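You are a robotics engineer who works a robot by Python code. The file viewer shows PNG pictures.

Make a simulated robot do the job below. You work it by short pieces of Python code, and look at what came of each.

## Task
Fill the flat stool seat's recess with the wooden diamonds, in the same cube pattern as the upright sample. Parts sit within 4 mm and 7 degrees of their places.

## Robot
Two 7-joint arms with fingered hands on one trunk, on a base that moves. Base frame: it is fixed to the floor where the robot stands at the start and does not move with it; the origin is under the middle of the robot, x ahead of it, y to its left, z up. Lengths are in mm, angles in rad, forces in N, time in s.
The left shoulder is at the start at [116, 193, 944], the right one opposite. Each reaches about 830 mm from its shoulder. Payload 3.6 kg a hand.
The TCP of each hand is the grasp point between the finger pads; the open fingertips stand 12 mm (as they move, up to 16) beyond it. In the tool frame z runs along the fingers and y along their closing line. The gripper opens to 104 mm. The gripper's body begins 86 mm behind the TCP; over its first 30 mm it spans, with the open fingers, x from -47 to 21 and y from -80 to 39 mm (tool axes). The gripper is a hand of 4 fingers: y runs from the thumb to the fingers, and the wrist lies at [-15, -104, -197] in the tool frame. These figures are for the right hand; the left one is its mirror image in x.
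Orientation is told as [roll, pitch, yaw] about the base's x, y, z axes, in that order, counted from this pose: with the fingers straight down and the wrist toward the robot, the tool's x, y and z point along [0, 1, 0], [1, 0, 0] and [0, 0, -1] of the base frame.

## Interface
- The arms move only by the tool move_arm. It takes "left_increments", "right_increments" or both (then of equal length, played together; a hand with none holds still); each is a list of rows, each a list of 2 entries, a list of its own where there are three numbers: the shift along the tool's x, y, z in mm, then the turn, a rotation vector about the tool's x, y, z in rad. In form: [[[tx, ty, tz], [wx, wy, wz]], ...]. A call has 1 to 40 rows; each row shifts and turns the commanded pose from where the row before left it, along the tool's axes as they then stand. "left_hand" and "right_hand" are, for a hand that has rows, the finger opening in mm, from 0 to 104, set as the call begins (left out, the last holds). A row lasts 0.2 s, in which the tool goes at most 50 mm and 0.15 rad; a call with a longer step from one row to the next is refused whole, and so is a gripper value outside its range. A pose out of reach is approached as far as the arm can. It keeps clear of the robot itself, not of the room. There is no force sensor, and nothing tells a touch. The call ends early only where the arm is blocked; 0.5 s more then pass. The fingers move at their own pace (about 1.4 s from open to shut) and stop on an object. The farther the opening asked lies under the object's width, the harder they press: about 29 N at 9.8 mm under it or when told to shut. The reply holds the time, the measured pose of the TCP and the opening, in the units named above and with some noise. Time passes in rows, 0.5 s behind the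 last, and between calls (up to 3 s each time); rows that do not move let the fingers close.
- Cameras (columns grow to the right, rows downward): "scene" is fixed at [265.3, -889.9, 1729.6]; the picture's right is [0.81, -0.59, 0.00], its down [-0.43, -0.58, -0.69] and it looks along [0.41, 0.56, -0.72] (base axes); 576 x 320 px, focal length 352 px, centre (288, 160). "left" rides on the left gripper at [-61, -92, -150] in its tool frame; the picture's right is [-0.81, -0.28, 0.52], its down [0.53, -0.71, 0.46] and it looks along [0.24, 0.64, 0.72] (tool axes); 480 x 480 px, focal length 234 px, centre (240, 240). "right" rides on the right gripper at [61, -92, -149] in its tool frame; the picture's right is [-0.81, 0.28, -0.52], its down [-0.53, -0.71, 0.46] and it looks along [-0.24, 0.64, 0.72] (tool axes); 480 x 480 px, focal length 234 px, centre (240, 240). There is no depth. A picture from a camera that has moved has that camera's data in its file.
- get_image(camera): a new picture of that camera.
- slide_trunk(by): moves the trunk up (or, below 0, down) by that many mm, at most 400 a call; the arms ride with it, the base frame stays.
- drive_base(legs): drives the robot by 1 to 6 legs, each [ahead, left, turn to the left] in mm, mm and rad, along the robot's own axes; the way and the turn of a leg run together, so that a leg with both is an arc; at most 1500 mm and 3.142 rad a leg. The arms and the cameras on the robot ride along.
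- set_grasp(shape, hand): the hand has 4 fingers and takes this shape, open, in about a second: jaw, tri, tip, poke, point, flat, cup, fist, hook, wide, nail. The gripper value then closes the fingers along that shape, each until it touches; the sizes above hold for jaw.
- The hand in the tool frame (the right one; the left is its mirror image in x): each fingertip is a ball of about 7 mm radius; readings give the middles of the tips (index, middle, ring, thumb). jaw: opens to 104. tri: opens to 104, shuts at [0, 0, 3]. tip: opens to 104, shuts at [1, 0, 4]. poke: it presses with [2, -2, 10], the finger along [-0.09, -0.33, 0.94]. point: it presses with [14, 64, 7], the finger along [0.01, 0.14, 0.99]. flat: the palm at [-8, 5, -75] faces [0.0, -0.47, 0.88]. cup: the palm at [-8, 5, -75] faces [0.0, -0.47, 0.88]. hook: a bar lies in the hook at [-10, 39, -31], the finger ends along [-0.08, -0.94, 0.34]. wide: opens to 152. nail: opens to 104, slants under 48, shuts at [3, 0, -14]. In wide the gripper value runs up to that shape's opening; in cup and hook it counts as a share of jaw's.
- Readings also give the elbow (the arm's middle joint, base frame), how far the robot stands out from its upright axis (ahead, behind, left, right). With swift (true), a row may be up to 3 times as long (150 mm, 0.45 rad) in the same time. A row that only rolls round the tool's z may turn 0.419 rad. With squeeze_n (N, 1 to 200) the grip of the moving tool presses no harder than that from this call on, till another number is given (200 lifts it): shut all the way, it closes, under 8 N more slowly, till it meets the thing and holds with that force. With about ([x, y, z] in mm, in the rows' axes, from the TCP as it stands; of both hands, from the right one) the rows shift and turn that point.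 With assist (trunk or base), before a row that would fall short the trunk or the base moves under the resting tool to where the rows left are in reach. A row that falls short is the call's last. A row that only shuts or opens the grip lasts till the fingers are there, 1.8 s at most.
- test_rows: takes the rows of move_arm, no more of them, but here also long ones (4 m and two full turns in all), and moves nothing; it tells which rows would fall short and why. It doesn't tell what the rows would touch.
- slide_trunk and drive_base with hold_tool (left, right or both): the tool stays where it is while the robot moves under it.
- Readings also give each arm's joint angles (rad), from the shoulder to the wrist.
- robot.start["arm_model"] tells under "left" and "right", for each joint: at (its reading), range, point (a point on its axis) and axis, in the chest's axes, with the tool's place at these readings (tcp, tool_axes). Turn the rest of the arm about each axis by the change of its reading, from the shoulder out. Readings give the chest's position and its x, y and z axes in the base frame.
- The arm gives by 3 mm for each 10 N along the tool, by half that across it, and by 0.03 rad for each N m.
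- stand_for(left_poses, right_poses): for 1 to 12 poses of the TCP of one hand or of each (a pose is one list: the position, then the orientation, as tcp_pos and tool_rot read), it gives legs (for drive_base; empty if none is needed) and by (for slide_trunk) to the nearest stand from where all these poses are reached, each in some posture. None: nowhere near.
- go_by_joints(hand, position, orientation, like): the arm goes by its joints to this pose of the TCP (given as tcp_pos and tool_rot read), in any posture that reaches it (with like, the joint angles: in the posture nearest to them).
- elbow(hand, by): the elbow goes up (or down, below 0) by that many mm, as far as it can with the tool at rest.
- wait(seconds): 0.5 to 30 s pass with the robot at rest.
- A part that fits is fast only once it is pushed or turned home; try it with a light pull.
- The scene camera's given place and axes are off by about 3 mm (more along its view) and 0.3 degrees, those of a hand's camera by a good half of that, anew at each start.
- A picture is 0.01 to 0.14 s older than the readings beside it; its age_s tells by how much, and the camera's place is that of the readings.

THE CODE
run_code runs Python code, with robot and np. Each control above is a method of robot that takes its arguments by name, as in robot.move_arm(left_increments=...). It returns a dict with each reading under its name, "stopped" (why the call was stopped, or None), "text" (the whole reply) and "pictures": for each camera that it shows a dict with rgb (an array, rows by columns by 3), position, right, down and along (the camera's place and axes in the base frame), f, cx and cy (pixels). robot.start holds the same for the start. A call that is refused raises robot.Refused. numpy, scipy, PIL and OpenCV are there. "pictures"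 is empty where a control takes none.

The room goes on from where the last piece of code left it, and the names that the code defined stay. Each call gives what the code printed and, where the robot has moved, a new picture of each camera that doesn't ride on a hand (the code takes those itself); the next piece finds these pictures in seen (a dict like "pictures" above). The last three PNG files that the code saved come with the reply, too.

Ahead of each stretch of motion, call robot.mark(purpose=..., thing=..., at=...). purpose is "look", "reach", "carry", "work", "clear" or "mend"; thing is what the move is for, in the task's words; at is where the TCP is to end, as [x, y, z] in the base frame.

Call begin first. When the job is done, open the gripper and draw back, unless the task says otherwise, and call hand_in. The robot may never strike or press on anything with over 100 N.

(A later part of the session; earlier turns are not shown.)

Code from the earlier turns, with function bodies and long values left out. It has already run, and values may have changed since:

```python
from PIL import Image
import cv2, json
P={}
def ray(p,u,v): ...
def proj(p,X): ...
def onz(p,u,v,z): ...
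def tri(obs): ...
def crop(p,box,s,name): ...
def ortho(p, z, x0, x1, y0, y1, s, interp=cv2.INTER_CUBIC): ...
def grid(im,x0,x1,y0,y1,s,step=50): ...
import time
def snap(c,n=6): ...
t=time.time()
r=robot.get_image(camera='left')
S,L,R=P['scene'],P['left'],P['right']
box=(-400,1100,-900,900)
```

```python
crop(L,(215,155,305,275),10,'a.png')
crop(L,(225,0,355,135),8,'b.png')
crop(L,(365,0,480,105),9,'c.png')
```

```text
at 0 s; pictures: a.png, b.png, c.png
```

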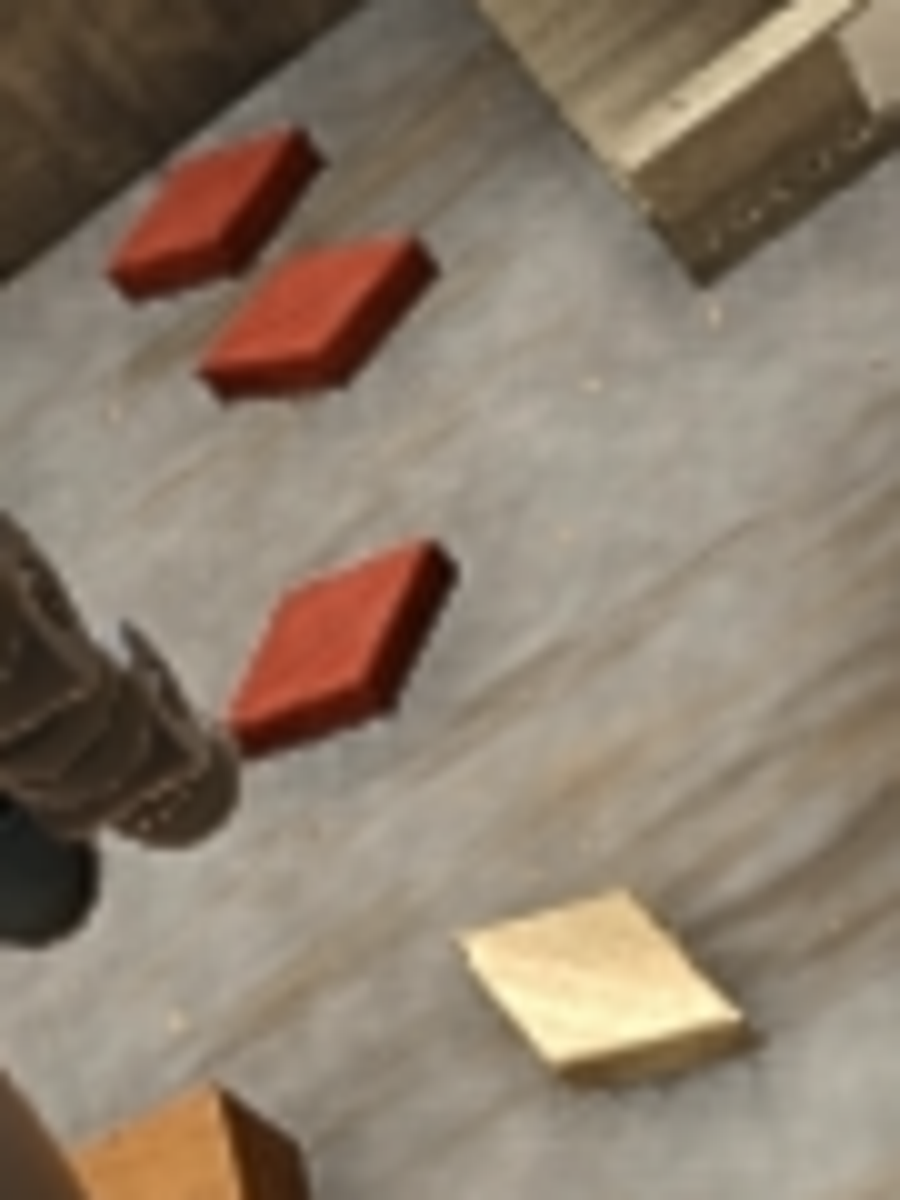

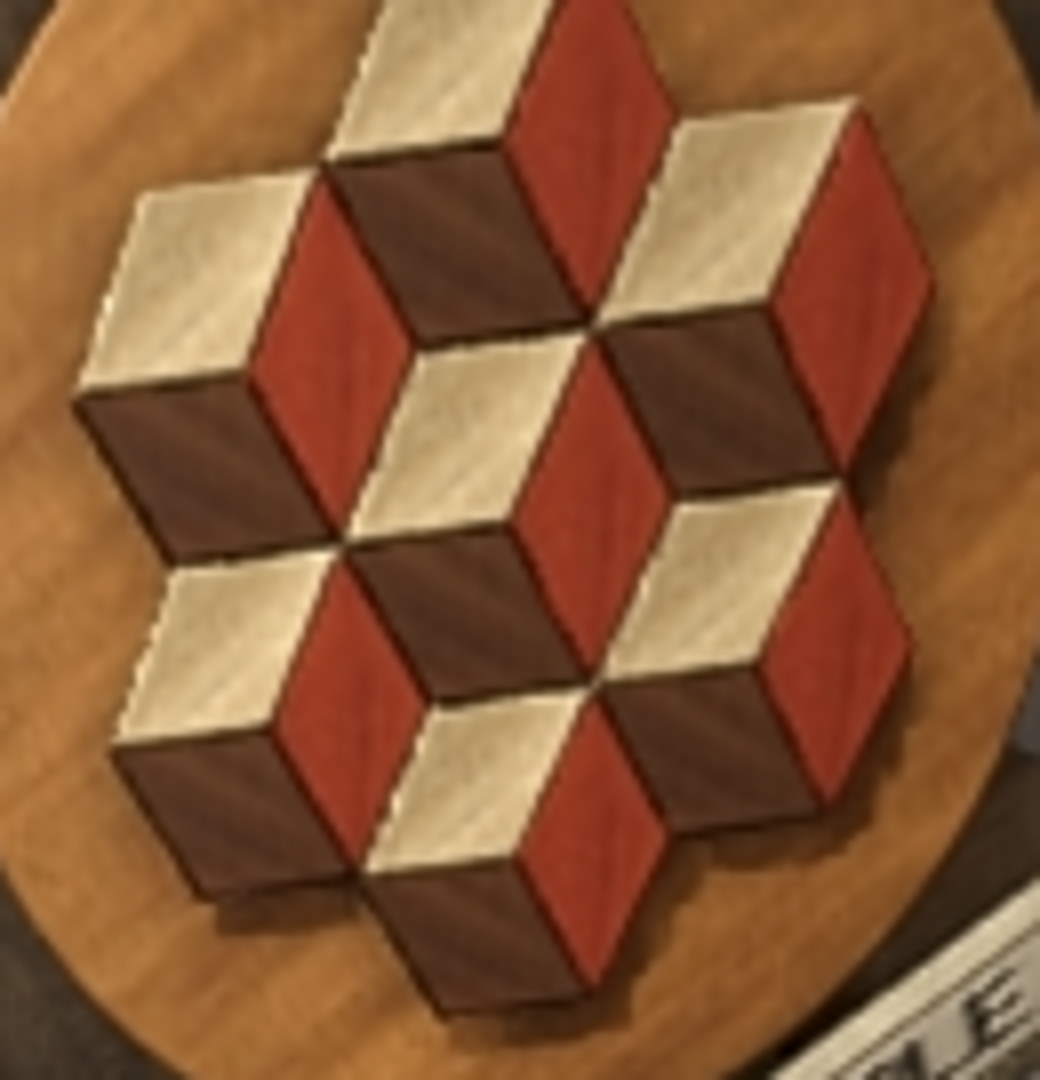

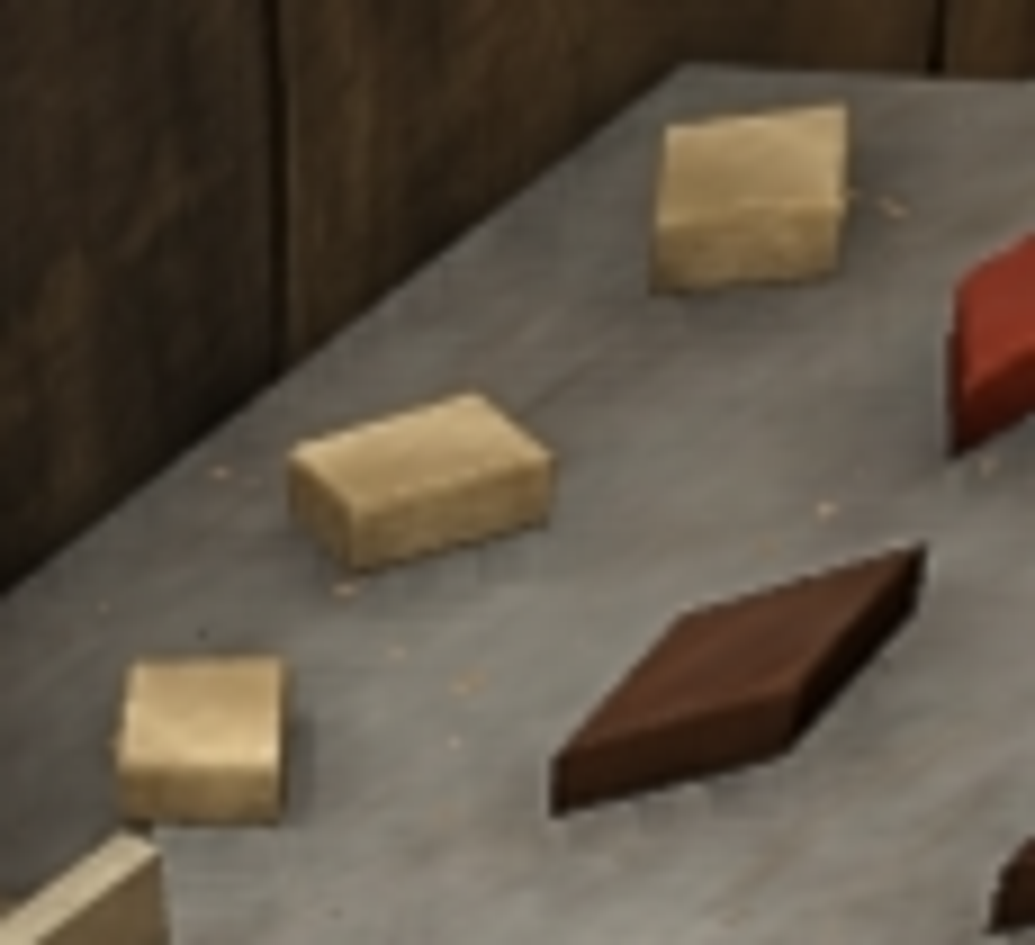

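```python
src=r'''
import numpy as np, cv2
from PIL import Image
from scipy.optimize import least_squares
from scipy.spatial.transform import Rotation as Rot
from scipy.ndimage import map_coordinates, gaussian_filter1d
def proj(p,X):
    X=np.asarray(X,float)-p['position']
    z=X@p['along']
    return np.stack([p['cx']+p['f']*(X@p['right'])/z,p['cy']+p['f']*(X@p['down'])/z],-1)
def camR(p): return np.stack([p['right'],p['down'],p['along']],1)
def corr(p,c):
    q=dict(p); Rm=camR(p); q['position']=p['position']+Rm@np.asarray(c[:3])
    Rm=Rm@Rot.from_rotvec(c[3:6]).as_matrix(); q['right'],q['down'],q['along']=Rm.T
    return q
def dia(x,y,th,a):
    u=np.array([np.cos(th),np.sin(th)]);v=np.array([-u[1],u[0]]);c=np.array([x,y])
    l=a*np.sqrt(3)/2
    return np.array([c+l*u,c+a/2*v,c-l*u,c-a/2*v])
def prism_segs(x,y,th,a,z0,z1):
    V=dia(x,y,th,a);T=np.c_[V,[z1]*4];B=np.c_[V,[z0]*4]
    return np.array([[T[i],T[(i+1)%4]] for i in range(4)]+[[B[i],B[(i+1)%4]] for i in range(4)]+[[T[i],B[i]] for i in range(4)])
def prism_vis(p,segs,minpx=2.5):
    # which edges to use
    use=np.zeros(12,bool);face=np.zeros(4,bool)
    cen=segs[:8,0].mean(0)
    for i in range(4):
        m=(segs[i].mean(0)+segs[4+i].mean(0))/2
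        n=np.cross(segs[i,1]-segs[i,0],segs[8+i,0]-segs[8+i,1]); 
        if n@(m-cen)<0:n=-n
        face[i]=n@(p['position']-m)>0
        a,b=proj(p,segs[i]);c=proj(p,segs[4+i].mean(0));d=(b-a)/np.linalg.norm(b-a)
        w=abs(d[0]*(c-a)[1]-d[1]*(c-a)[0])
        if not face[i]: use[i]=True
        elif w>minpx: use[i]=use[4+i]=True
    for i in range(4):
        use[8+i]=(face[i]!=face[i-1]) and np.linalg.norm(np.diff(proj(p,segs[8+i]),axis=0))>7
    return use,face
def outline(s):
    pts=[]
    for k in range(6):
        ang=np.pi/2+k*np.pi/3; c=np.sqrt(3)*s*np.array([np.cos(ang),np.sin(ang)])
        for da in (-np.pi/2,-np.pi/6,np.pi/6):
            pts.append(c+s*np.array([np.cos(ang+da),np.sin(ang+da)]))
    return np.array(pts)
def outline_off(s,off):
    V=outline(s);n=len(V);out=[]
    for i in range(n):
        d0=V[i]-V[i-1];d1=V[(i+1)%n]-V[i];n0=np.array([d0[1],-d0[0]])/s;n1=np.array([d1[1],-d1[0]])/s
        out.append(V[i]+off*(n0+n1)/(1+n0@n1))
    return np.array(out)
def R2(t): return np.array([[np.cos(t),-np.sin(t)],[np.sin(t),np.cos(t)]])
def recess_segs(x,y,th,s,off,z0,z1):
    V=outline_off(s,off)@R2(th).T+[x,y];n=18
    T=np.c_[V,[z1]*n];B=np.c_[V,[z0]*n]
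    return np.concatenate([np.stack([T,np.roll(T,-1,0)],1),np.stack([B,np.roll(B,-1,0)],1)])
def recess_vis(p,segs):
    face=np.zeros(18,bool);w=np.zeros(18)
    for i in range(18):
        d=segs[i,1]-segs[i,0];n=np.array([-d[1],d[0],0]);face[i]=n@(p['position']-segs[i].mean(0))>0
        a,b=proj(p,segs[i]);c=proj(p,segs[18+i].mean(0));d=(b-a)/np.linalg.norm(b-a)
        w[i]=abs(d[0]*(c-a)[1]-d[1]*(c-a)[0])
    return face,w
def profile(p,seg,t0,t1,rng):
    a,b=proj(p,seg[0]+np.outer([t0,t1],seg[1]-seg[0]))
    L=np.linalg.norm(b-a)
    if not np.isfinite(L) or L<1e-3 or L>600: return None
    d=(b-a)/L;n=np.array([-d[1],d[0]])
    ts=np.linspace(0,1,max(3,int(L*1.5)));os_=np.arange(-rng-1.5,rng+1.51,0.125)
    pts=a+ts[:,None,None]*(b-a)+os_[None,:,None]*n
    H,W=p['rgb'].shape[:2]
    if pts[...,0].min()<1 or pts[...,1].min()<1 or pts[...,0].max()>W-1 or pts[...,1].max()>H-1: return None
    if p.get('mask') is not None and p['mask'][pts[...,1].astype(int),pts[...,0].astype(int)].any(): return None
    if 'f32' not in p: p['f32']=p['rgb'].astype(np.float32)
    v=cv2.remap(p['f32'],(pts[...,0]-0.5).astype(np.float32),(pts[...,1]-0.5).astype(np.float32),cv2.INTER_CUBIC).mean(0)
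    return os_,v,(a+b)/2,n
def edge(p,seg,t0,t1,rng,sign=0,thr=5):
    r=profile(p,seg,t0,t1,rng)
    if r is None: return None
    os_,v,m,n=r
    g=gaussian_filter1d(v,4,axis=0,order=1,mode='nearest')*8
    G=np.linalg.norm(g,axis=1) if sign==0 else np.maximum(sign*g.sum(1)/1.732,0)
    pk=[i for i in range(1,len(G)-1) if G[i]>=G[i-1] and G[i]>G[i+1] and abs(os_[i])<=rng and G[i]>thr]
    if not pk: return None
    i=max(pk,key=lambda i:G[i]**0.7*np.exp(-0.5*(os_[i]/(rng*0.7))**2))
    o=os_[i]+0.125*0.5*(G[i-1]-G[i+1])/(G[i-1]-2*G[i]+G[i+1]+1e-9)
    return m+o*n,G[i]
def ldist(p,segs,uv):
    a=proj(p,segs[:,0]);b=proj(p,segs[:,1]);d=b-a;d/=np.linalg.norm(d,axis=1)[:,None]
    return (uv-a)[:,1]*d[:,0]-(uv-a)[:,0]*d[:,1]
def draw(p,segsl,box,s,name=None,pts=None,col=(0,255,0)):
    im=np.array(Image.fromarray(p['rgb']).crop(box).resize(((box[2]-box[0])*s,(box[3]-box[1])*s),Image.BICUBIC))
    for sg in segsl:
        a,b=((proj(p,sg)-box[:2])*s-0.5)*16
        if np.abs([a,b]).max()<1e6: cv2.line(im,tuple(int(v) for v in a),tuple(int(v) for v in b),col,1,cv2.LINE_AA,4)
    if pts is not None:
        for q in pts:
            q=(np.array(q)-box[:2])*s; cv2.circle(im,(int(q[0]),int(q[1])),2,(0,0,255),-1)
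    if name: Image.fromarray(im).save(name)
    return im
'''
open('vis.py','w').write(src); exec(src)
# initial values from the rectified scene picture (px -> mm)
def o2w(c,r): return 1080-r/1.5,330-c/1.5
init={ # colour, two acute tips in o_scene
'L1':((108,392),(222,398)),'L2':((462,583),(538,662)),'L3':((1128,205),(1125,313)),'L4':((1233,151),(1266,258)),'L5':((1400,132),(1385,238)),'L6':((1167,692),(1270,722)),
'R1':((247,187),(342,243)),'R2':((263,412),(372,422)),'R3':((418,440),(526,428)),'R4':((467,265),(572,281)),'R5':((448,166),(553,178)),'R6':((1320,360),(1418,317)),'R7':((1351,718),(1452,705)),
'D1':((1157,387),(1262,410)),'D2':((1331,465),(1433,488)),'D3':((1172,542),(1272,558)),'D4':((1323,580),(1425,600)),'D5':((1237,829),(1338,815))}
pc={}
for k,(a,b) in init.items():
    a=np.array(o2w(*a));b=np.array(o2w(*b));d=a-b
    pc[k]=np.r_[(a+b)/2,np.arctan2(d[1],d[0])%np.pi]
    print(k,pc[k][:2].round(0),np.degrees(pc[k][2]).round(0),np.linalg.norm(d).round(0))
# point correspondences for a first adjustment
obs=[]
def o2px(p,c,r):
    x,y=o2w(c,r); return proj(p,[x,y,809])
cor=[ # scene, left, right (pixels of rectified views)
((462,583),(470,584),(466,594)),((538,662),(540,668),(539,680)),((418,440),None,(418,456)),((467,265),(468,269),(467,286)),((448,166),(450,175),(447,188)),
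((1128,205),(1146,200),(1133,212)),((1233,151),(1251,146),(1239,157)),((1167,692),None,(1167,703)),((247,187),None,(249,200)),((263,412),None,(263,429)),
((785,495),(803,492),(791,503)),((895,494),(918,489),(904,498)),((679,630),(695,628),(684,637)),((731,525),(749,527),(737,536)),((845,526),(860,523),(849,536)),((295,609),None,(302,610)),((450,752),(446,761),(448,769)),(None,(528,841),(530,849)),((1157,387),(1170,388),None)]
cams=[S,L,R]
X0=[];O=[]
for j,c in enumerate(cor):
    ob=[(i,o2px(cams[i],*c[i])) for i in range(3) if c[i] is not None]
    X0.append(tri([(cams[i],*uv) for i,uv in ob])[0]); O+= [(i,j,uv) for i,uv in ob]
sig=np.array([[3,3,5,.005,.005,.005],[2,2,2,.003,.003,.003],[2,2,2,.003,.003,.003]])
def res(v):
    C=v[:18].reshape(3,6);X=v[18:].reshape(-1,3);q=[corr(cams[i],C[i]) for i in range(3)]
    return np.r_[np.concatenate([(proj(q[i],X[j])-uv)/0.4 for i,j,uv in O]),(C/sig).ravel()]
o=least_squares(res,np.r_[np.zeros(18),np.ravel(X0)],loss='soft_l1',x_scale='jac')
C0=o.x[:18].reshape(3,6);print(C0.round(4));print(o.x[18:].reshape(-1,3).round(1));print((o.fun[:-18]*0.4).round(1))
```

```text
L1 [817. 220.] 87.0 76.0
L2 [665.  -3.] 44.0 73.0
L3 [ 907. -421.] 178.0 72.0
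L4 [ 944. -503.] 17.0 75.0
L5 [ 957. -598.] 172.0 71.0
L6 [ 609. -482.] 74.0 72.0
R1 [937. 134.] 59.0 74.0
R2 [802. 118.] 85.0 73.0
R3 [791.  15.] 96.0 72.0
R4 [898. -16.] 81.0 71.0
R5 [965.  -4.] 83.0 70.0
R6 [ 854. -583.] 114.0 71.0
R7 [ 606. -604.] 97.0 68.0
D1 [ 814. -476.] 78.0 72.0
D2 [ 762. -591.] 77.0 70.0
D3 [ 713. -485.] 81.0 68.0
D4 [ 687. -586.] 79.0 69.0
D5 [ 532. -528.] 98.0 68.0
[[-5.6840e-01 -1.5920e-01 -2.1770e-01 -1.4000e-03 -4.6000e-03 -4.0000e-04]
 [ 5.8620e-01  2.0763e+00  2.7490e-01 -1.0000e-04  2.0000e-04  0.0000e+00]
 [ 1.7688e+00 -1.2255e+00  1.2700e-01  8.0000e-04  7.0000e-04  2.1000e-03]]
[[ 681.    14.4  818. ]
 [ 630.4  -29.7  811. ]
 [ 777.4   49.4  812.7]
 [ 893.7   17.9  811.2]
 [ 959.2   31.1  810.3]
 [ 930.5 -424.2  818.1]
 [ 966.7 -493.3  817.4]
 [ 611.9 -448.1  812.8]
 [ 940.3  156.4  818.4]
 [ 795.8  152.7  812.5]
 [ 737.5 -200.4  821.3]
 [ 738.2 -273.8  823. ]
 [ 649.2 -130.8  822.3]
 [ 715.8 -165.5  821.3]
 [ 719.  -237.9  818.8]
 [ 655.2  105.4  836.7]
 [ 572.    33.3  807. ]
 [ 518.6  -21.3  806.1]
 [ 811.8 -442.5  815.1]]
[ 0.2 -0.   0.2 -0.  -0.1 -0.1 -0.1  0.2  0.1  0.2  0.2 -0.4 -0.  -0.
 -0.   0.  -0.1  0.1  0.   0.2  0.2 -0.2 -0.2  0.2 -0.5 -0.   0.1  0.1
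  0.  -0.   0.  -0.1 -0.1  0.   0.1  0.   0.  -0.1 -0.4  0.  -0.   0.
  0.  -0.  -0.  -0.   0.   0.  -0.  -0.  -0.   0.   0.  -0.1  0.1  0.1
  0.1 -0.1  0.2 -0.2  0.1  0.  -0.1  0.   0.1 -0.4  0.1  0.2  0.1 -0.
 -0.3  0.2 -0.2 -0.   0.2  0.1  0.1 -0.2  0.2  0.4  0.2 -0.2 -0.  -0.2
 -0.   0.1 -0.1  0.1 -0.1 -0.3 -0.2  0.1 -0.  -0.2 -0.1  0.1 -0.1  0.2
 -0.1 -0.1]
at 0 s; pictures: none, as the robot has not moved
```

```python
def polymask(polys,s=0.5):
    m=np.zeros((480,480),np.uint8)
    for q in polys: cv2.fillPoly(m,[(np.array(q)*s).astype(np.int32)],1)
    return m>0
L['mask']=polymask([[(0,440),(320,350),(440,405),(485,470),(440,520),(480,620),(575,720),(575,780),(520,780),(290,620),(190,750),(50,960),(0,960)]])
R['mask']=polymask([[(960,440),(640,350),(570,380),(490,430),(470,470),(520,515),(465,620),(385,740),(385,780),(440,780),(640,620),(770,750),(910,960),(960,960)]])
m=np.zeros((320,576),np.uint8);cv2.ellipse(m,(334,117),(38,47),0,0,360,1,-1);S['mask']=m>0
names=list(pc)
def unpack(v):
    C=v[:18].reshape(3,6);a,h,zt,sx,sy,sth,s,off,zr,zf=v[18:28];Q=v[28:].reshape(-1,3)
    segs=[prism_segs(*q,a,zt,zt+h) for q in Q]+[recess_segs(sx,sy,sth,s,off,zf,zr)]
    return [corr(cams[i],C[i]) for i in range(3)],segs
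Sc=corr(S,C0[0])
Q0=[]
for k in names:
    w=onz(Sc,*proj(S,[*pc[k][:2],809]),817); Q0.append([w[0],w[1],pc[k][2]])
v=np.r_[C0.ravel(),41,13,804,631,-241,0.02,42.5,0,822,818,np.ravel(Q0)]
for it,rng in enumerate([2.5,2,1.5,1.2,1.0]):
    q,segs=unpack(v);M=[]
    for ci in range(3):
        p=q[ci]
        for oi,sg in enumerate(segs):
            if oi<len(names):
                use,_=prism_vis(p,sg)
                lst=[(e,0) for e in np.where(use)[0]]
            else:
                face,w=recess_vis(p,sg); lst=[]
                for e in range(18):
                    if not face[e]: lst.append((e,0))
                    elif w[e]>1.5: lst+= [(e,1),(18+e,-1)]
            for e,sn in lst:
                for t0,t1 in ([(0.15,0.5),(0.5,0.85)] if not(oi<len(names) and e>=8) else [(0.2,0.8)]):
                    r=edge(p,sg[e],t0,t1,rng,sn,thr=4)
                    if r: M.append((ci,oi,e,*r[0],min(1,r[1]/25)))
    M=np.array(M);idx=(M[:,1]*12+M[:,2]).astype(int)
    def res(v):
        q,segs=unpack(v);A=np.concatenate(segs);r=np.zeros(len(M))
        for ci in range(3):
            k=M[:,0]==ci;r[k]=ldist(q[ci],A[idx[k]],M[k,3:5])*M[k,5]/0.25
        return np.r_[r,(v[:18].reshape(3,6)/sig).ravel(),v[25]/2]
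    o=least_squares(res,v,loss='soft_l1',x_scale='jac');v=o.x
    print(len(M),np.median(np.abs(o.fun)),v[18:28].round(3))
print(v[:18].reshape(3,6).round(4))
for k,qq in zip(names,v[28:].reshape(-1,3)): pc[k]=qq.copy();print(k,qq[:2].round(1),np.degrees(qq[2]).round(1))
q,segs=unpack(v);v0=v.copy()
draw(q[1],np.concatenate(segs),(215,110,480,290),6,'a.png',M[M[:,0]==1,3:5])
draw(q[2],np.concatenate(segs),(30,50,260,290),5,'b.png',M[M[:,0]==2,3:5])
draw(q[0],np.concatenate(segs),(210,90,430,300),5,'c.png',M[M[:,0]==0,3:5]);
```

```text
292 0.32696894612438143 [ 4.08070e+01  1.49850e+01  8.01793e+02  6.32073e+02 -2.39362e+02
  3.20000e-02  4.20240e+01  1.67000e-01  8.24292e+02  8.16025e+02]
410 0.28946973246491225 [ 4.06680e+01  1.52850e+01  8.01484e+02  6.31845e+02 -2.39770e+02
  3.20000e-02  4.19980e+01  1.11000e-01  8.24593e+02  8.16491e+02]
401 0.2816491433520887 [ 4.07300e+01  1.52700e+01  8.01404e+02  6.32128e+02 -2.39739e+02
  3.20000e-02  4.20300e+01  8.90000e-02  8.24309e+02  8.16309e+02]
397 0.2639719307267683 [ 4.06970e+01  1.52680e+01  8.01409e+02  6.32141e+02 -2.39769e+02
  3.20000e-02  4.20370e+01  6.90000e-02  8.24278e+02  8.16278e+02]
396 0.26601514587973973 [ 4.06990e+01  1.52660e+01  8.01417e+02  6.32126e+02 -2.39769e+02
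  3.20000e-02  4.20350e+01  6.10000e-02  8.24329e+02  8.16328e+02]
[[-1.9375e+00  1.4710e-01 -6.4790e-01 -2.0000e-04 -3.0000e-03 -1.5000e-03]
 [ 4.9040e-01  1.1107e+00  1.2187e+00  5.0000e-04 -0.0000e+00 -7.0000e-04]
 [ 2.3989e+00 -9.1930e-01 -3.3290e-01  2.7000e-03  9.0000e-04  2.0000e-03]]
L1 [808.7 217.5] 88.6
L2 [656.4  -6.8] 40.5
L3 [ 899.9 -419.3] 171.7
L4 [ 935.6 -500.5] 12.8
L5 [ 949.2 -595.4] 168.0
L6 [ 603.1 -482.3] 70.1
R1 [926.4 131.5] 59.8
R2 [792.8 116.4] 87.7
R3 [781.4  14.9] 101.9
R4 [889.6 -17.3] 82.2
R5 [955.8  -4.9] 88.9
R6 [ 847.1 -580.2] 110.7
R7 [ 601. -602.] 101.8
D1 [ 806.9 -475.2] 81.6
D2 [ 755.7 -591.1] 76.1
D3 [ 708.4 -485.2] 80.9
D4 [ 680.8 -585.7] 79.1
D5 [ 526.4 -527. ] 101.0
at 0 s; pictures: a.png, b.png, c.png
```

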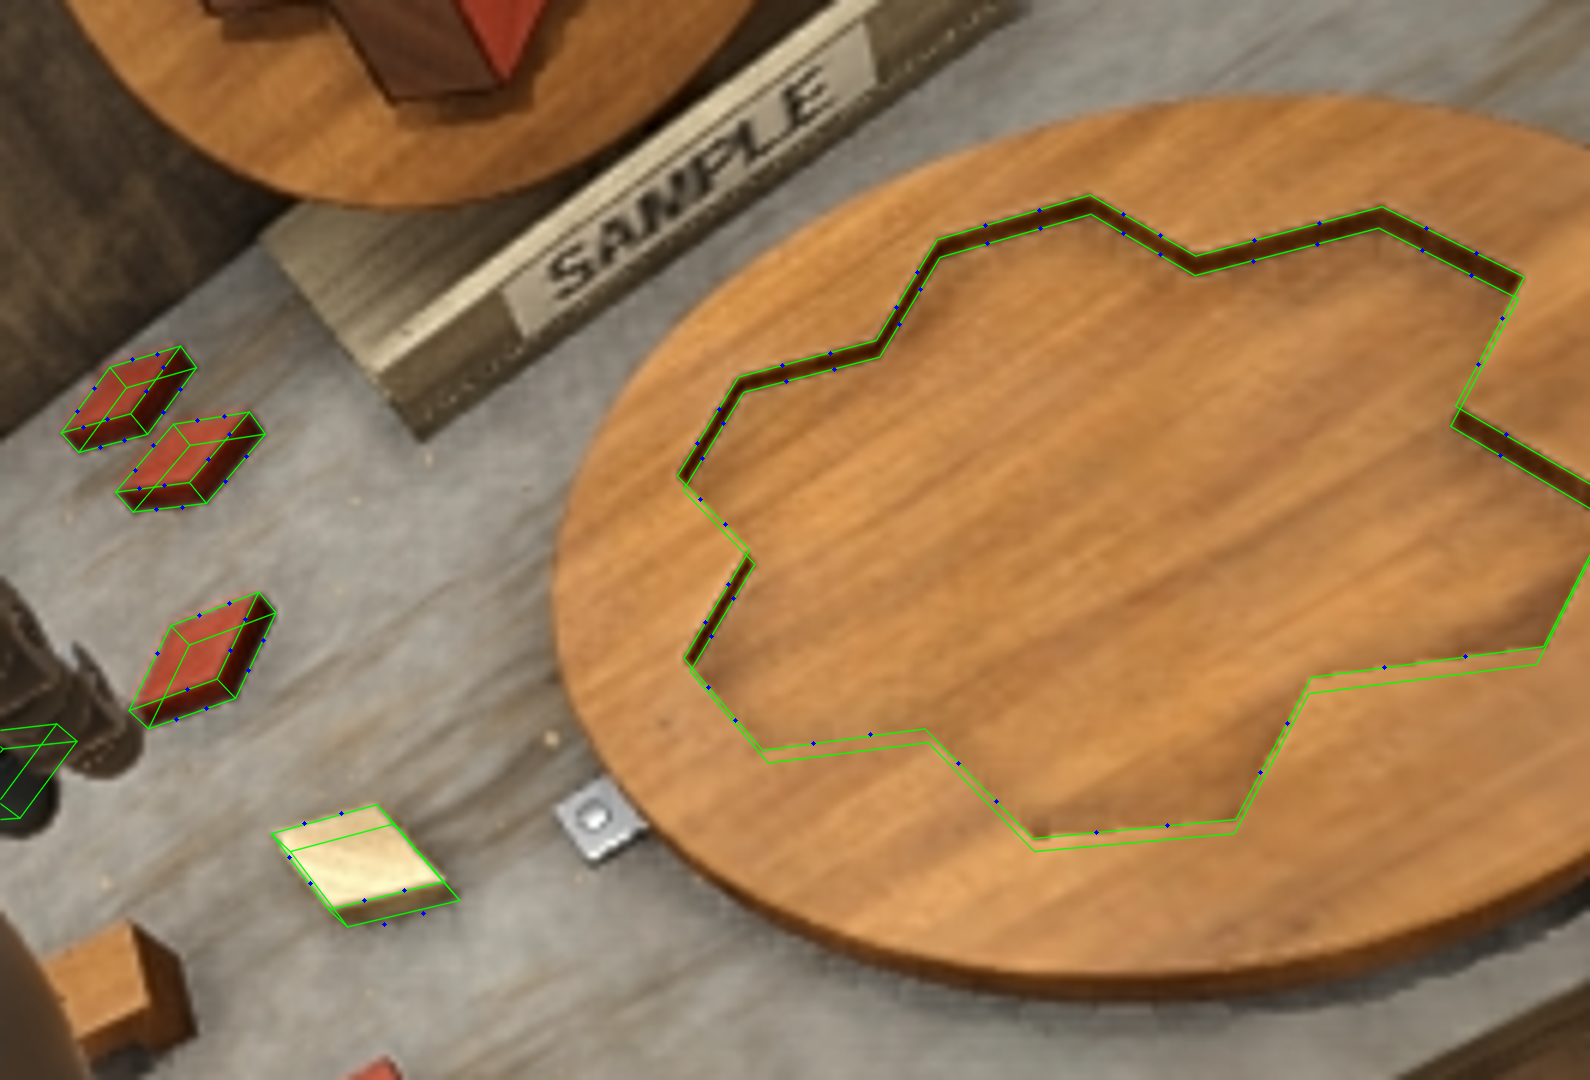

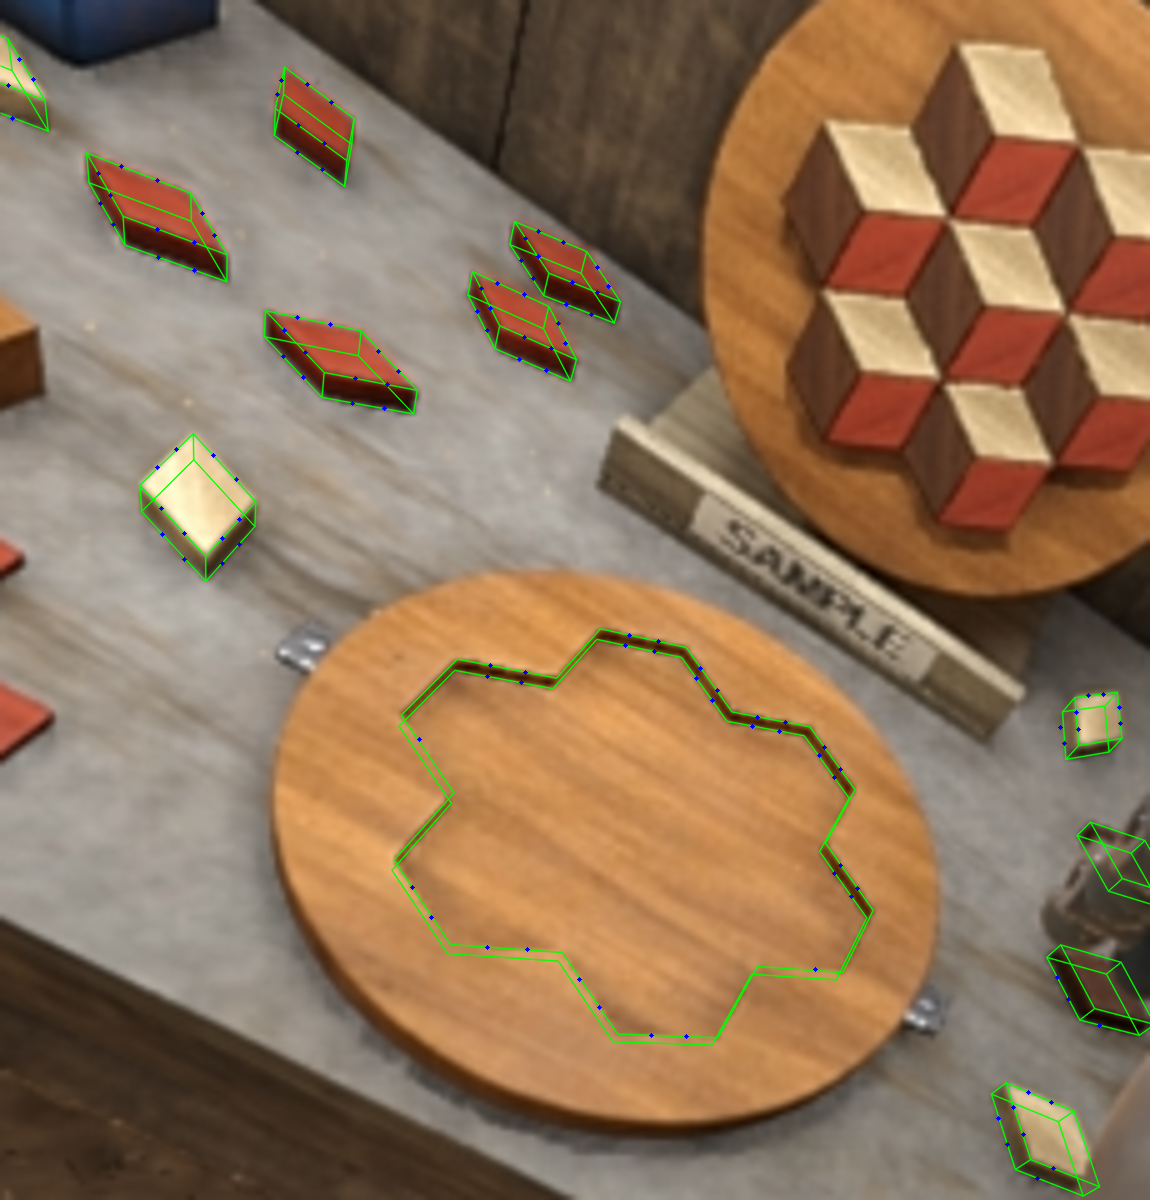

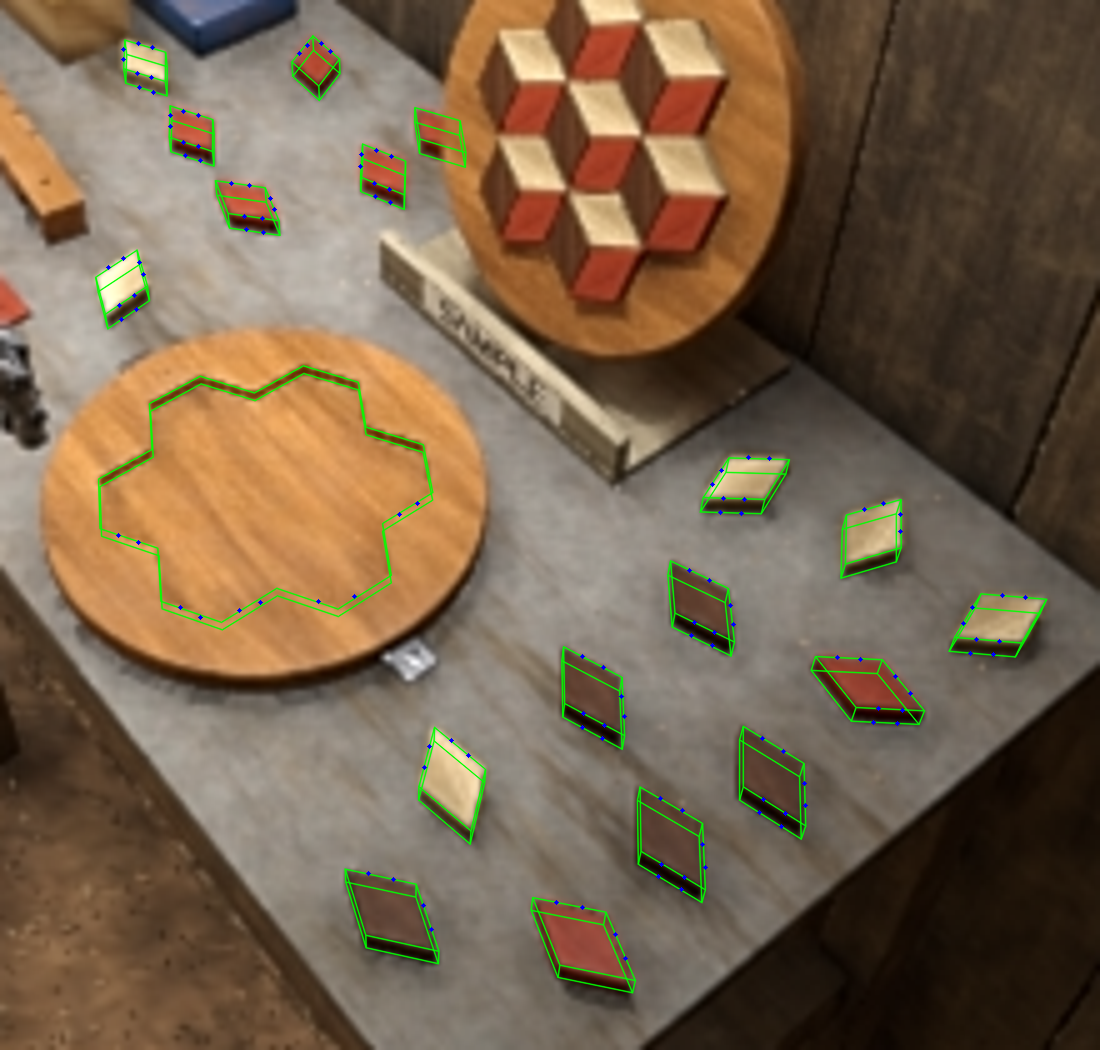

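```python
seat=np.array(v0[21:24])
d2r=np.pi/180
def wrap180(a): return (a+90)%180-90
for k in pc:
    th=np.degrees(pc[k][2]); tt={'L':91.8,'D':31.8,'R':-28.2}[k[0]]
    print(k,pc[k][:2].round(0),[(round(wrap180(th+s)),round(wrap180(tt+s))) for s in (60,-60)])
def pose(x,y,z,yaw): return [float(x),float(y),float(z),0.,0.,float(yaw*d2r)]
rp=[pose(949,-595,820,-72),pose(936,-500,820,-47),pose(900,-419,820,52),pose(526,-527,820,-19),pose(560,-280,840,-28),pose(560,-200,840,32),pose(720,-200,840,32),pose(720,-280,840,-28)]
lp=[pose(956,-5,820,-31),pose(926,131,820,0),pose(809,217,820,29),pose(560,-280,840,-28),pose(560,-200,840,32),pose(720,-200,840,32),pose(720,-280,840,-28)]
for kw in [dict(right_poses=rp),dict(right_poses=rp[1:]),dict(left_poses=lp),dict(left_poses=lp,right_poses=rp[1:])]:
    try:
        r=robot.stand_for(**kw);print(r['text'])
    except Exception as e: print(e)
```

```text
L1 [809. 218.] [(-31, -28), (29, 32)]
L2 [656.  -7.] [(-79, -28), (-19, 32)]
L3 [ 900. -419.] [(52, -28), (-68, 32)]
L4 [ 936. -501.] [(73, -28), (-47, 32)]
L5 [ 949. -595.] [(48, -28), (-72, 32)]
L6 [ 603. -482.] [(-50, -28), (10, 32)]
R1 [926. 131.] [(-60, 32), (0, -88)]
R2 [793. 116.] [(-32, 32), (28, -88)]
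R3 [781.  15.] [(-18, 32), (42, -88)]
R4 [890. -17.] [(-38, 32), (22, -88)]
R5 [956.  -5.] [(-31, 32), (29, -88)]
R6 [ 847. -580.] [(-9, 32), (51, -88)]
R7 [ 601. -602.] [(-18, 32), (42, -88)]
D1 [ 807. -475.] [(-38, -88), (22, -28)]
D2 [ 756. -591.] [(-44, -88), (16, -28)]
D3 [ 708. -485.] [(-39, -88), (21, -28)]
D4 [ 681. -586.] [(-41, -88), (19, -28)]
D5 [ 526. -527.] [(-19, -88), (41, -28)]
legs: [[225.0, -375.0, 0.0], [0.0, 0.0, 1.047]]
by: 300.0
legs: [[300.0, -225.0, 0.0]]
by: 300.0
legs: [[225.0, -75.0, 0.0], [0.0, 0.0, -0.262]]
by: 0.0
legs: None
by: None
at 0 s; pictures: scene
```

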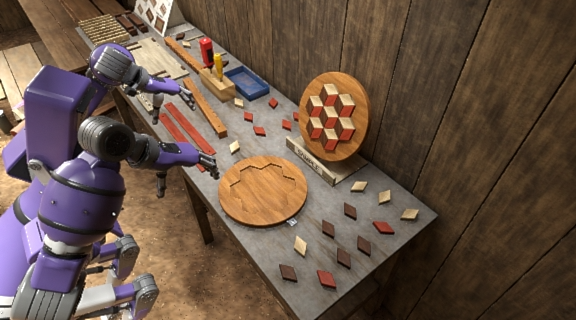

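```python
src=r'''
AM=robot.start['arm_model']
R0=np.array([[0,1,0],[1,0,0],[0,0,-1.]]).T
def rpy2R(r): return Rot.from_euler('xyz',r).as_matrix()@R0
def R2rpy(Rm): return Rot.from_matrix(Rm@R0.T).as_euler('xyz')
def rodr(a,t):
    K=np.array([[0,-a[2],a[1]],[a[2],0,-a[0]],[-a[1],a[0],0]]);return np.eye(3)+np.sin(t)*K+(1-np.cos(t))*K@K
_A={h:dict(at=np.array(m['at']),rng=np.array(m['range']),pt=np.array(m['point']),ax=np.array(m['axis'])/np.linalg.norm(m['axis'],axis=1)[:,None],tcp=np.array(m['tcp']),R=np.array(m['tool_axes']).T) for h,m in AM.items()}
def fk(h,q,chest):
    m=_A[h];t,Rm=chest[0].copy(),chest[1].copy();pts=[];axs=[]
    for i in range(7):
        pts.append(Rm@m['pt'][i]+t);axs.append(Rm@m['ax'][i])
        Ri=rodr(m['ax'][i],q[i]-m['at'][i]);t=t+Rm@(m['pt'][i]-Ri@m['pt'][i]);Rm=Rm@Ri
    return Rm@m['tcp']+t,Rm@m['R'],np.array(pts),np.array(axs)
def ik(h,pos,Rt,chest,q0,n=60,marg=0.05,center=0.0):
    q=np.array(q0,float);rng=_A[h]['rng'];mid=rng.mean(1);half=(rng[:,1]-rng[:,0])/2
    for it in range(n):
        p,Rm,pts,axs=fk(h,q,chest)
        e=np.r_[(pos-p)/300,Rot.from_matrix(Rt@Rm.T).as_rotvec()]
        if np.linalg.norm(e)<1e-3 and (center==0 or it>n//2): break
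        J=np.r_[np.cross(axs,p-pts).T/300,axs.T]
        Ji=J.T@np.linalg.inv(J@J.T+0.002*np.eye(6));dq=Ji@e
        if center and it<n//2: dq+=(np.eye(7)-Ji@J)@(-center*((q-mid)/half)**3)
        dq*=min(1,0.4/np.abs(dq).max());q=np.clip(q+dq,rng[:,0]+marg,rng[:,1]-marg)
    return q,np.linalg.norm(e)<3e-3,pts
def chest_of(r): return np.array(r['chest position']),np.array(r['chest axes']).T
def mkchest(x,y,z,pitch,yaw=0): return np.array([x,y,z],float),Rot.from_euler('yz',[pitch,yaw]).as_matrix()
'''
open('kin.py','w').write(src);exec(src)
ch=chest_of(robot.start)
for h in ['left','right']:
    p,Rm,pts,axs=fk(h,robot.start[h+'_joint angles'],ch);print(p,R2rpy(Rm),pts.round(0))
    p,Rm,pts,axs=fk(h,np.zeros(7),(np.zeros(3),np.eye(3)));print(p,Rm.round(2),pts.round(0),axs.round(2))
rs=np.random.RandomState(0)
def sols(h,ps,chest,N=25):
    out=[]
    for i in range(N):
        q0=rs.uniform(*_A[h]['rng'].T)
        q,ok,pts=ik(h,np.array(ps[:3]),rpy2R(ps[3:]),chest,q0,n=80,center=0.3)
        if ok and not any(np.abs(q-o[0]).max()<0.3 for o in out): out.append((q,pts[3]))
    return out
for cs in [mkchest(320,-200,957,0.714),mkchest(330,-200,1250,0.25)]:
    for ps in [pose(640,-240,830,0),pose(900,-500,820,-45)]:
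        print(cs[0],ps)
        for q,e in sols('right',ps,cs): print('  ',q.round(2),e.round(0))
```

```text
[ 476.89994662  -20.55257002 1063.81699192] [-0.00017146  0.00078506  0.00116906] [[ 116.  124.  944.]
 [ 116.  192.  944.]
 [ 194.  215.  990.]
 [ 375.  243. 1113.]
 [ 391.  167. 1171.]
 [ 373.   -6. 1261.]
 [ 406.   -6. 1217.]]
[ -15.31486555  177.59966122 -820.45051006] [[ 0.   0.8 -0.6]
 [ 1.  -0.   0. ]
 [ 0.  -0.6 -0.8]] [[  20.  125.    0.]
 [  20.  193.    0.]
 [  20.  193.  -94.]
 [  49.  193. -312.]
 [  20.  193. -404.]
 [  20.  193. -600.]
 [  20.  193. -655.]] [[ 0. -1.  0.]
 [ 1.  0.  0.]
 [-0. -0.  1.]
 [-0. -1. -0.]
 [-0. -0.  1.]
 [-0. -1. -0.]
 [-0. -0.  1.]]
[ 380.35445957 -349.54192366 1132.67690966] [ 8.89075505e-05  1.53343091e-03 -3.22936077e-04] [[ 116. -125.  944.]
 [ 116. -193.  944.]
 [ 100. -271.  994.]
 [  83. -444. 1129.]
 [ 143. -434. 1205.]
 [ 276. -365. 1330.]
 [ 309. -365. 1286.]]
[ -15.43177059 -177.62911812 -820.29989088] [[ 0.   0.8 -0.6]
 [ 1.  -0.  -0. ]
 [ 0.  -0.6 -0.8]] [[  20. -125.    0.]
 [  20. -193.    0.]
 [  20. -193.  -94.]
 [  49. -193. -312.]
 [  20. -193. -404.]
 [  20. -193. -600.]
 [  20. -193. -655.]] [[ 0. -1.  0.]
 [-1.  0.  0.]
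 [-0. -0. -1.]
 [ 0. -1.  0.]
 [-0. -0. -1.]
 [-0. -1.  0.]
 [-0.  0. -1.]]
[ 320. -200.  957.] [640.0, -240.0, 830.0, 0.0, 0.0, 0.0]
   [ 2.56  0.57 -1.46  2.46 -1.84  1.75 -1.3 ] [ 602. -537. 1022.]
   [ 2.47  0.56 -1.38  2.46  1.27 -1.83  1.82] [ 609. -534. 1001.]
[ 320. -200.  957.] [900.0, -500.0, 820.0, 0.0, 0.0, -0.7853981633974483]
   [-0.27  2.49  0.85  1.45 -1.73  1.24 -1.6 ] [ 562. -566. 1073.]
   [ 1.75 -0.04  0.19  1.45 -0.59 -1.86  0.32] [ 619. -387.  811.]
   [ 2.43  0.78 -1.55  1.45 -2.13  1.61 -1.74] [ 574. -592.  978.]
   [-0.32  2.45  0.95  1.45  1.35 -1.3   1.53] [ 564. -573. 1060.]
   [ 2.13  0.73 -1.08  1.45  0.74 -1.79  1.25] [ 585. -580.  918.]
   [ 1.77 -0.11  0.28  1.45  2.45  1.81 -2.89] [ 620. -367.  816.]
[ 330. -200. 1250.] [640.0, -240.0, 830.0, 0.0, 0.0, 0.0]
   [ 0.1   0.19 -0.67  2.23 -0.35 -1.49  0.64] [ 327. -433.  935.]
   [ 0.59  0.54 -1.18  2.23 -0.1  -1.62  1.23] [ 453. -529.  983.]
   [ 1.71  0.3  -2.36  2.23 -2.76  1.45 -0.8 ] [ 649. -466. 1190.]
[ 330. -200. 1250.] [900.0, -500.0, 820.0, 0.0, 0.0, -0.7853981633974483]
   [ 0.77  0.05  0.08  1.25 -0.41 -1.27  0.72] [ 529. -410.  989.]
   [ 0.86  0.43 -0.53  1.25  0.04 -1.35  1.14] [ 535. -508. 1021.]
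   [ 0.78 -0.02  0.19  1.25  2.65  1.24 -2.5 ] [ 531. -391.  990.]
   [ 1.11  0.64 -1.11  1.25  0.39 -1.28  1.47] [ 560. -557. 1081.]
   [ 1.5   0.67 -1.8   1.25 -2.42  1.1  -1.37] [ 596. -564. 1155.]
at 0 s; pictures: none, as the robot has not moved
```

```python
robot.mark(purpose='reach',thing='wooden diamonds',at=[708,-485,820])
r=robot.slide_trunk(by=290)
print(r['text']);last=r
```

```text
time_s: 4.1
left_tcp_pos: [477.0, -21.1, 1351.7]
left_tool_rot: [0.003, -0.003, -0.002]
left_width: 103.7
left_shape: jaw
left_fingertips: [[-6.1, 58.1, 2.9], [10.5, 59.3, 3.9], [28.4, 60.8, -0.2], [0.2, -58.9, 1.0]]
left_joint angles: [2.365, 0.173, -1.04, 1.436, 1.251, -2.011, 1.129]
left_elbow: [330.1, 224.4, 1375.8]
right_tcp_pos: [381.5, -349.0, 1422.0]
right_tool_rot: [0.001, -0.001, -0.002]
right_width: 103.8
right_shape: jaw
right_fingertips: [[5.9, 57.8, 2.8], [-11.5, 58.3, 4.8], [-29.0, 58.5, -0.4], [0.9, -59.8, 2.1]]
right_joint angles: [0.489, 2.251, 0.567, 1.513, -0.993, 1.532, -2.845]
right_elbow: [53.3, -423.7, 1443.9]
trunk travel left (down, up): [-465.0, 71.0]
robot x, y, heading: [-1.1, -0.5, 0.003]
stands out: [553.0, 260.0, 295.0, 499.0]
chest position: [34.7, -0.1, 1243.3]
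chest axes: [[0.9305, 0.0, -0.3664], [0.0, 1.0, 0.0001], [0.3664, 0.0, 0.9305]]
at 4 s; pictures: scene
```

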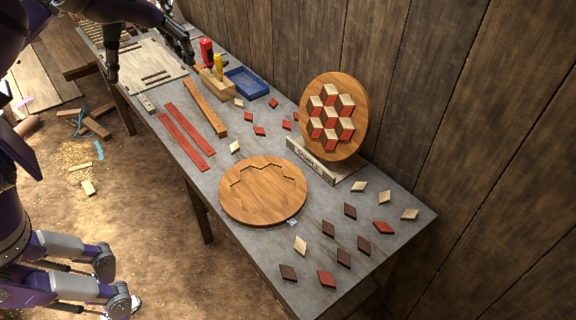

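```python
def snap(c,n=2):
    ps=[robot.get_image(camera=c)['pictures'][c] for i in range(n)]
    p=dict(ps[0]);p['cam']=c
    p['rgb']=np.clip(np.mean([q['rgb'].astype(float) for q in ps],0)+0.5,0,255).astype(np.uint8)
    U,_,Vt=np.linalg.svd(camR(p)); p['right'],p['down'],p['along']=(U@Vt).T
    return p
S1,L1p,R1p=snap('scene',4),snap('left',3),snap('right',3)
for h,p,r,in [('left',L,robot.start),('right',R,robot.start),('left',L1p,last),('right',R1p,last)]:
    Rt=rpy2R(r[h+'_tool_rot']);print(h,Rt.T@(p['position']-r[h+'_tcp_pos']),(Rt.T@camR(p)).T.round(4).tolist())
crop(S1,(0,0,300,320),4,'a.png');crop(L1p,(0,0,480,480),2,'b.png');crop(R1p,(0,0,480,480),2,'c.png')
for nm,(u,v_) in dict(knee_r=(131,300),knee_l=(130,288),toe=(142,303)).items(): print(nm,[onz(S1,u,v_,z).round(0) for z in (0,250,450)])
```

```text
left [ -61.4510792   -89.95115497 -148.95155113] [[-0.8107, -0.2752, 0.5168], [0.532, -0.7149, 0.4538], [0.2446, 0.6428, 0.7259]]
right [  60.21387932  -92.97096738 -149.6930458 ] [[-0.8093, 0.2782, -0.5173], [-0.535, -0.7127, 0.4537], [-0.2424, 0.644, 0.7256]]
left [ -62.53955495  -92.72799487 -149.06714271] [[-0.8122, -0.2744, 0.5149], [0.5306, -0.7144, 0.4562], [0.2426, 0.6437, 0.7258]]
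right [  60.06224309  -93.07146713 -148.53315778] [[-0.8097, 0.278, -0.5168], [-0.5346, -0.7127, 0.4542], [-0.2421, 0.644, 0.7257]]
knee_r [array([ 56., 133.,   0.]), array([ 86., -15., 250.]), array([ 110., -133.,  450.])]
knee_l [array([ 72., 196.,   0.]), array([100.,  39., 250.]), array([123., -87., 450.])]
toe [array([94., 86.,  0.]), array([119., -55., 250.]), array([ 139., -168.,  450.])]
at 4 s; pictures: a.png, b.png, c.png
```

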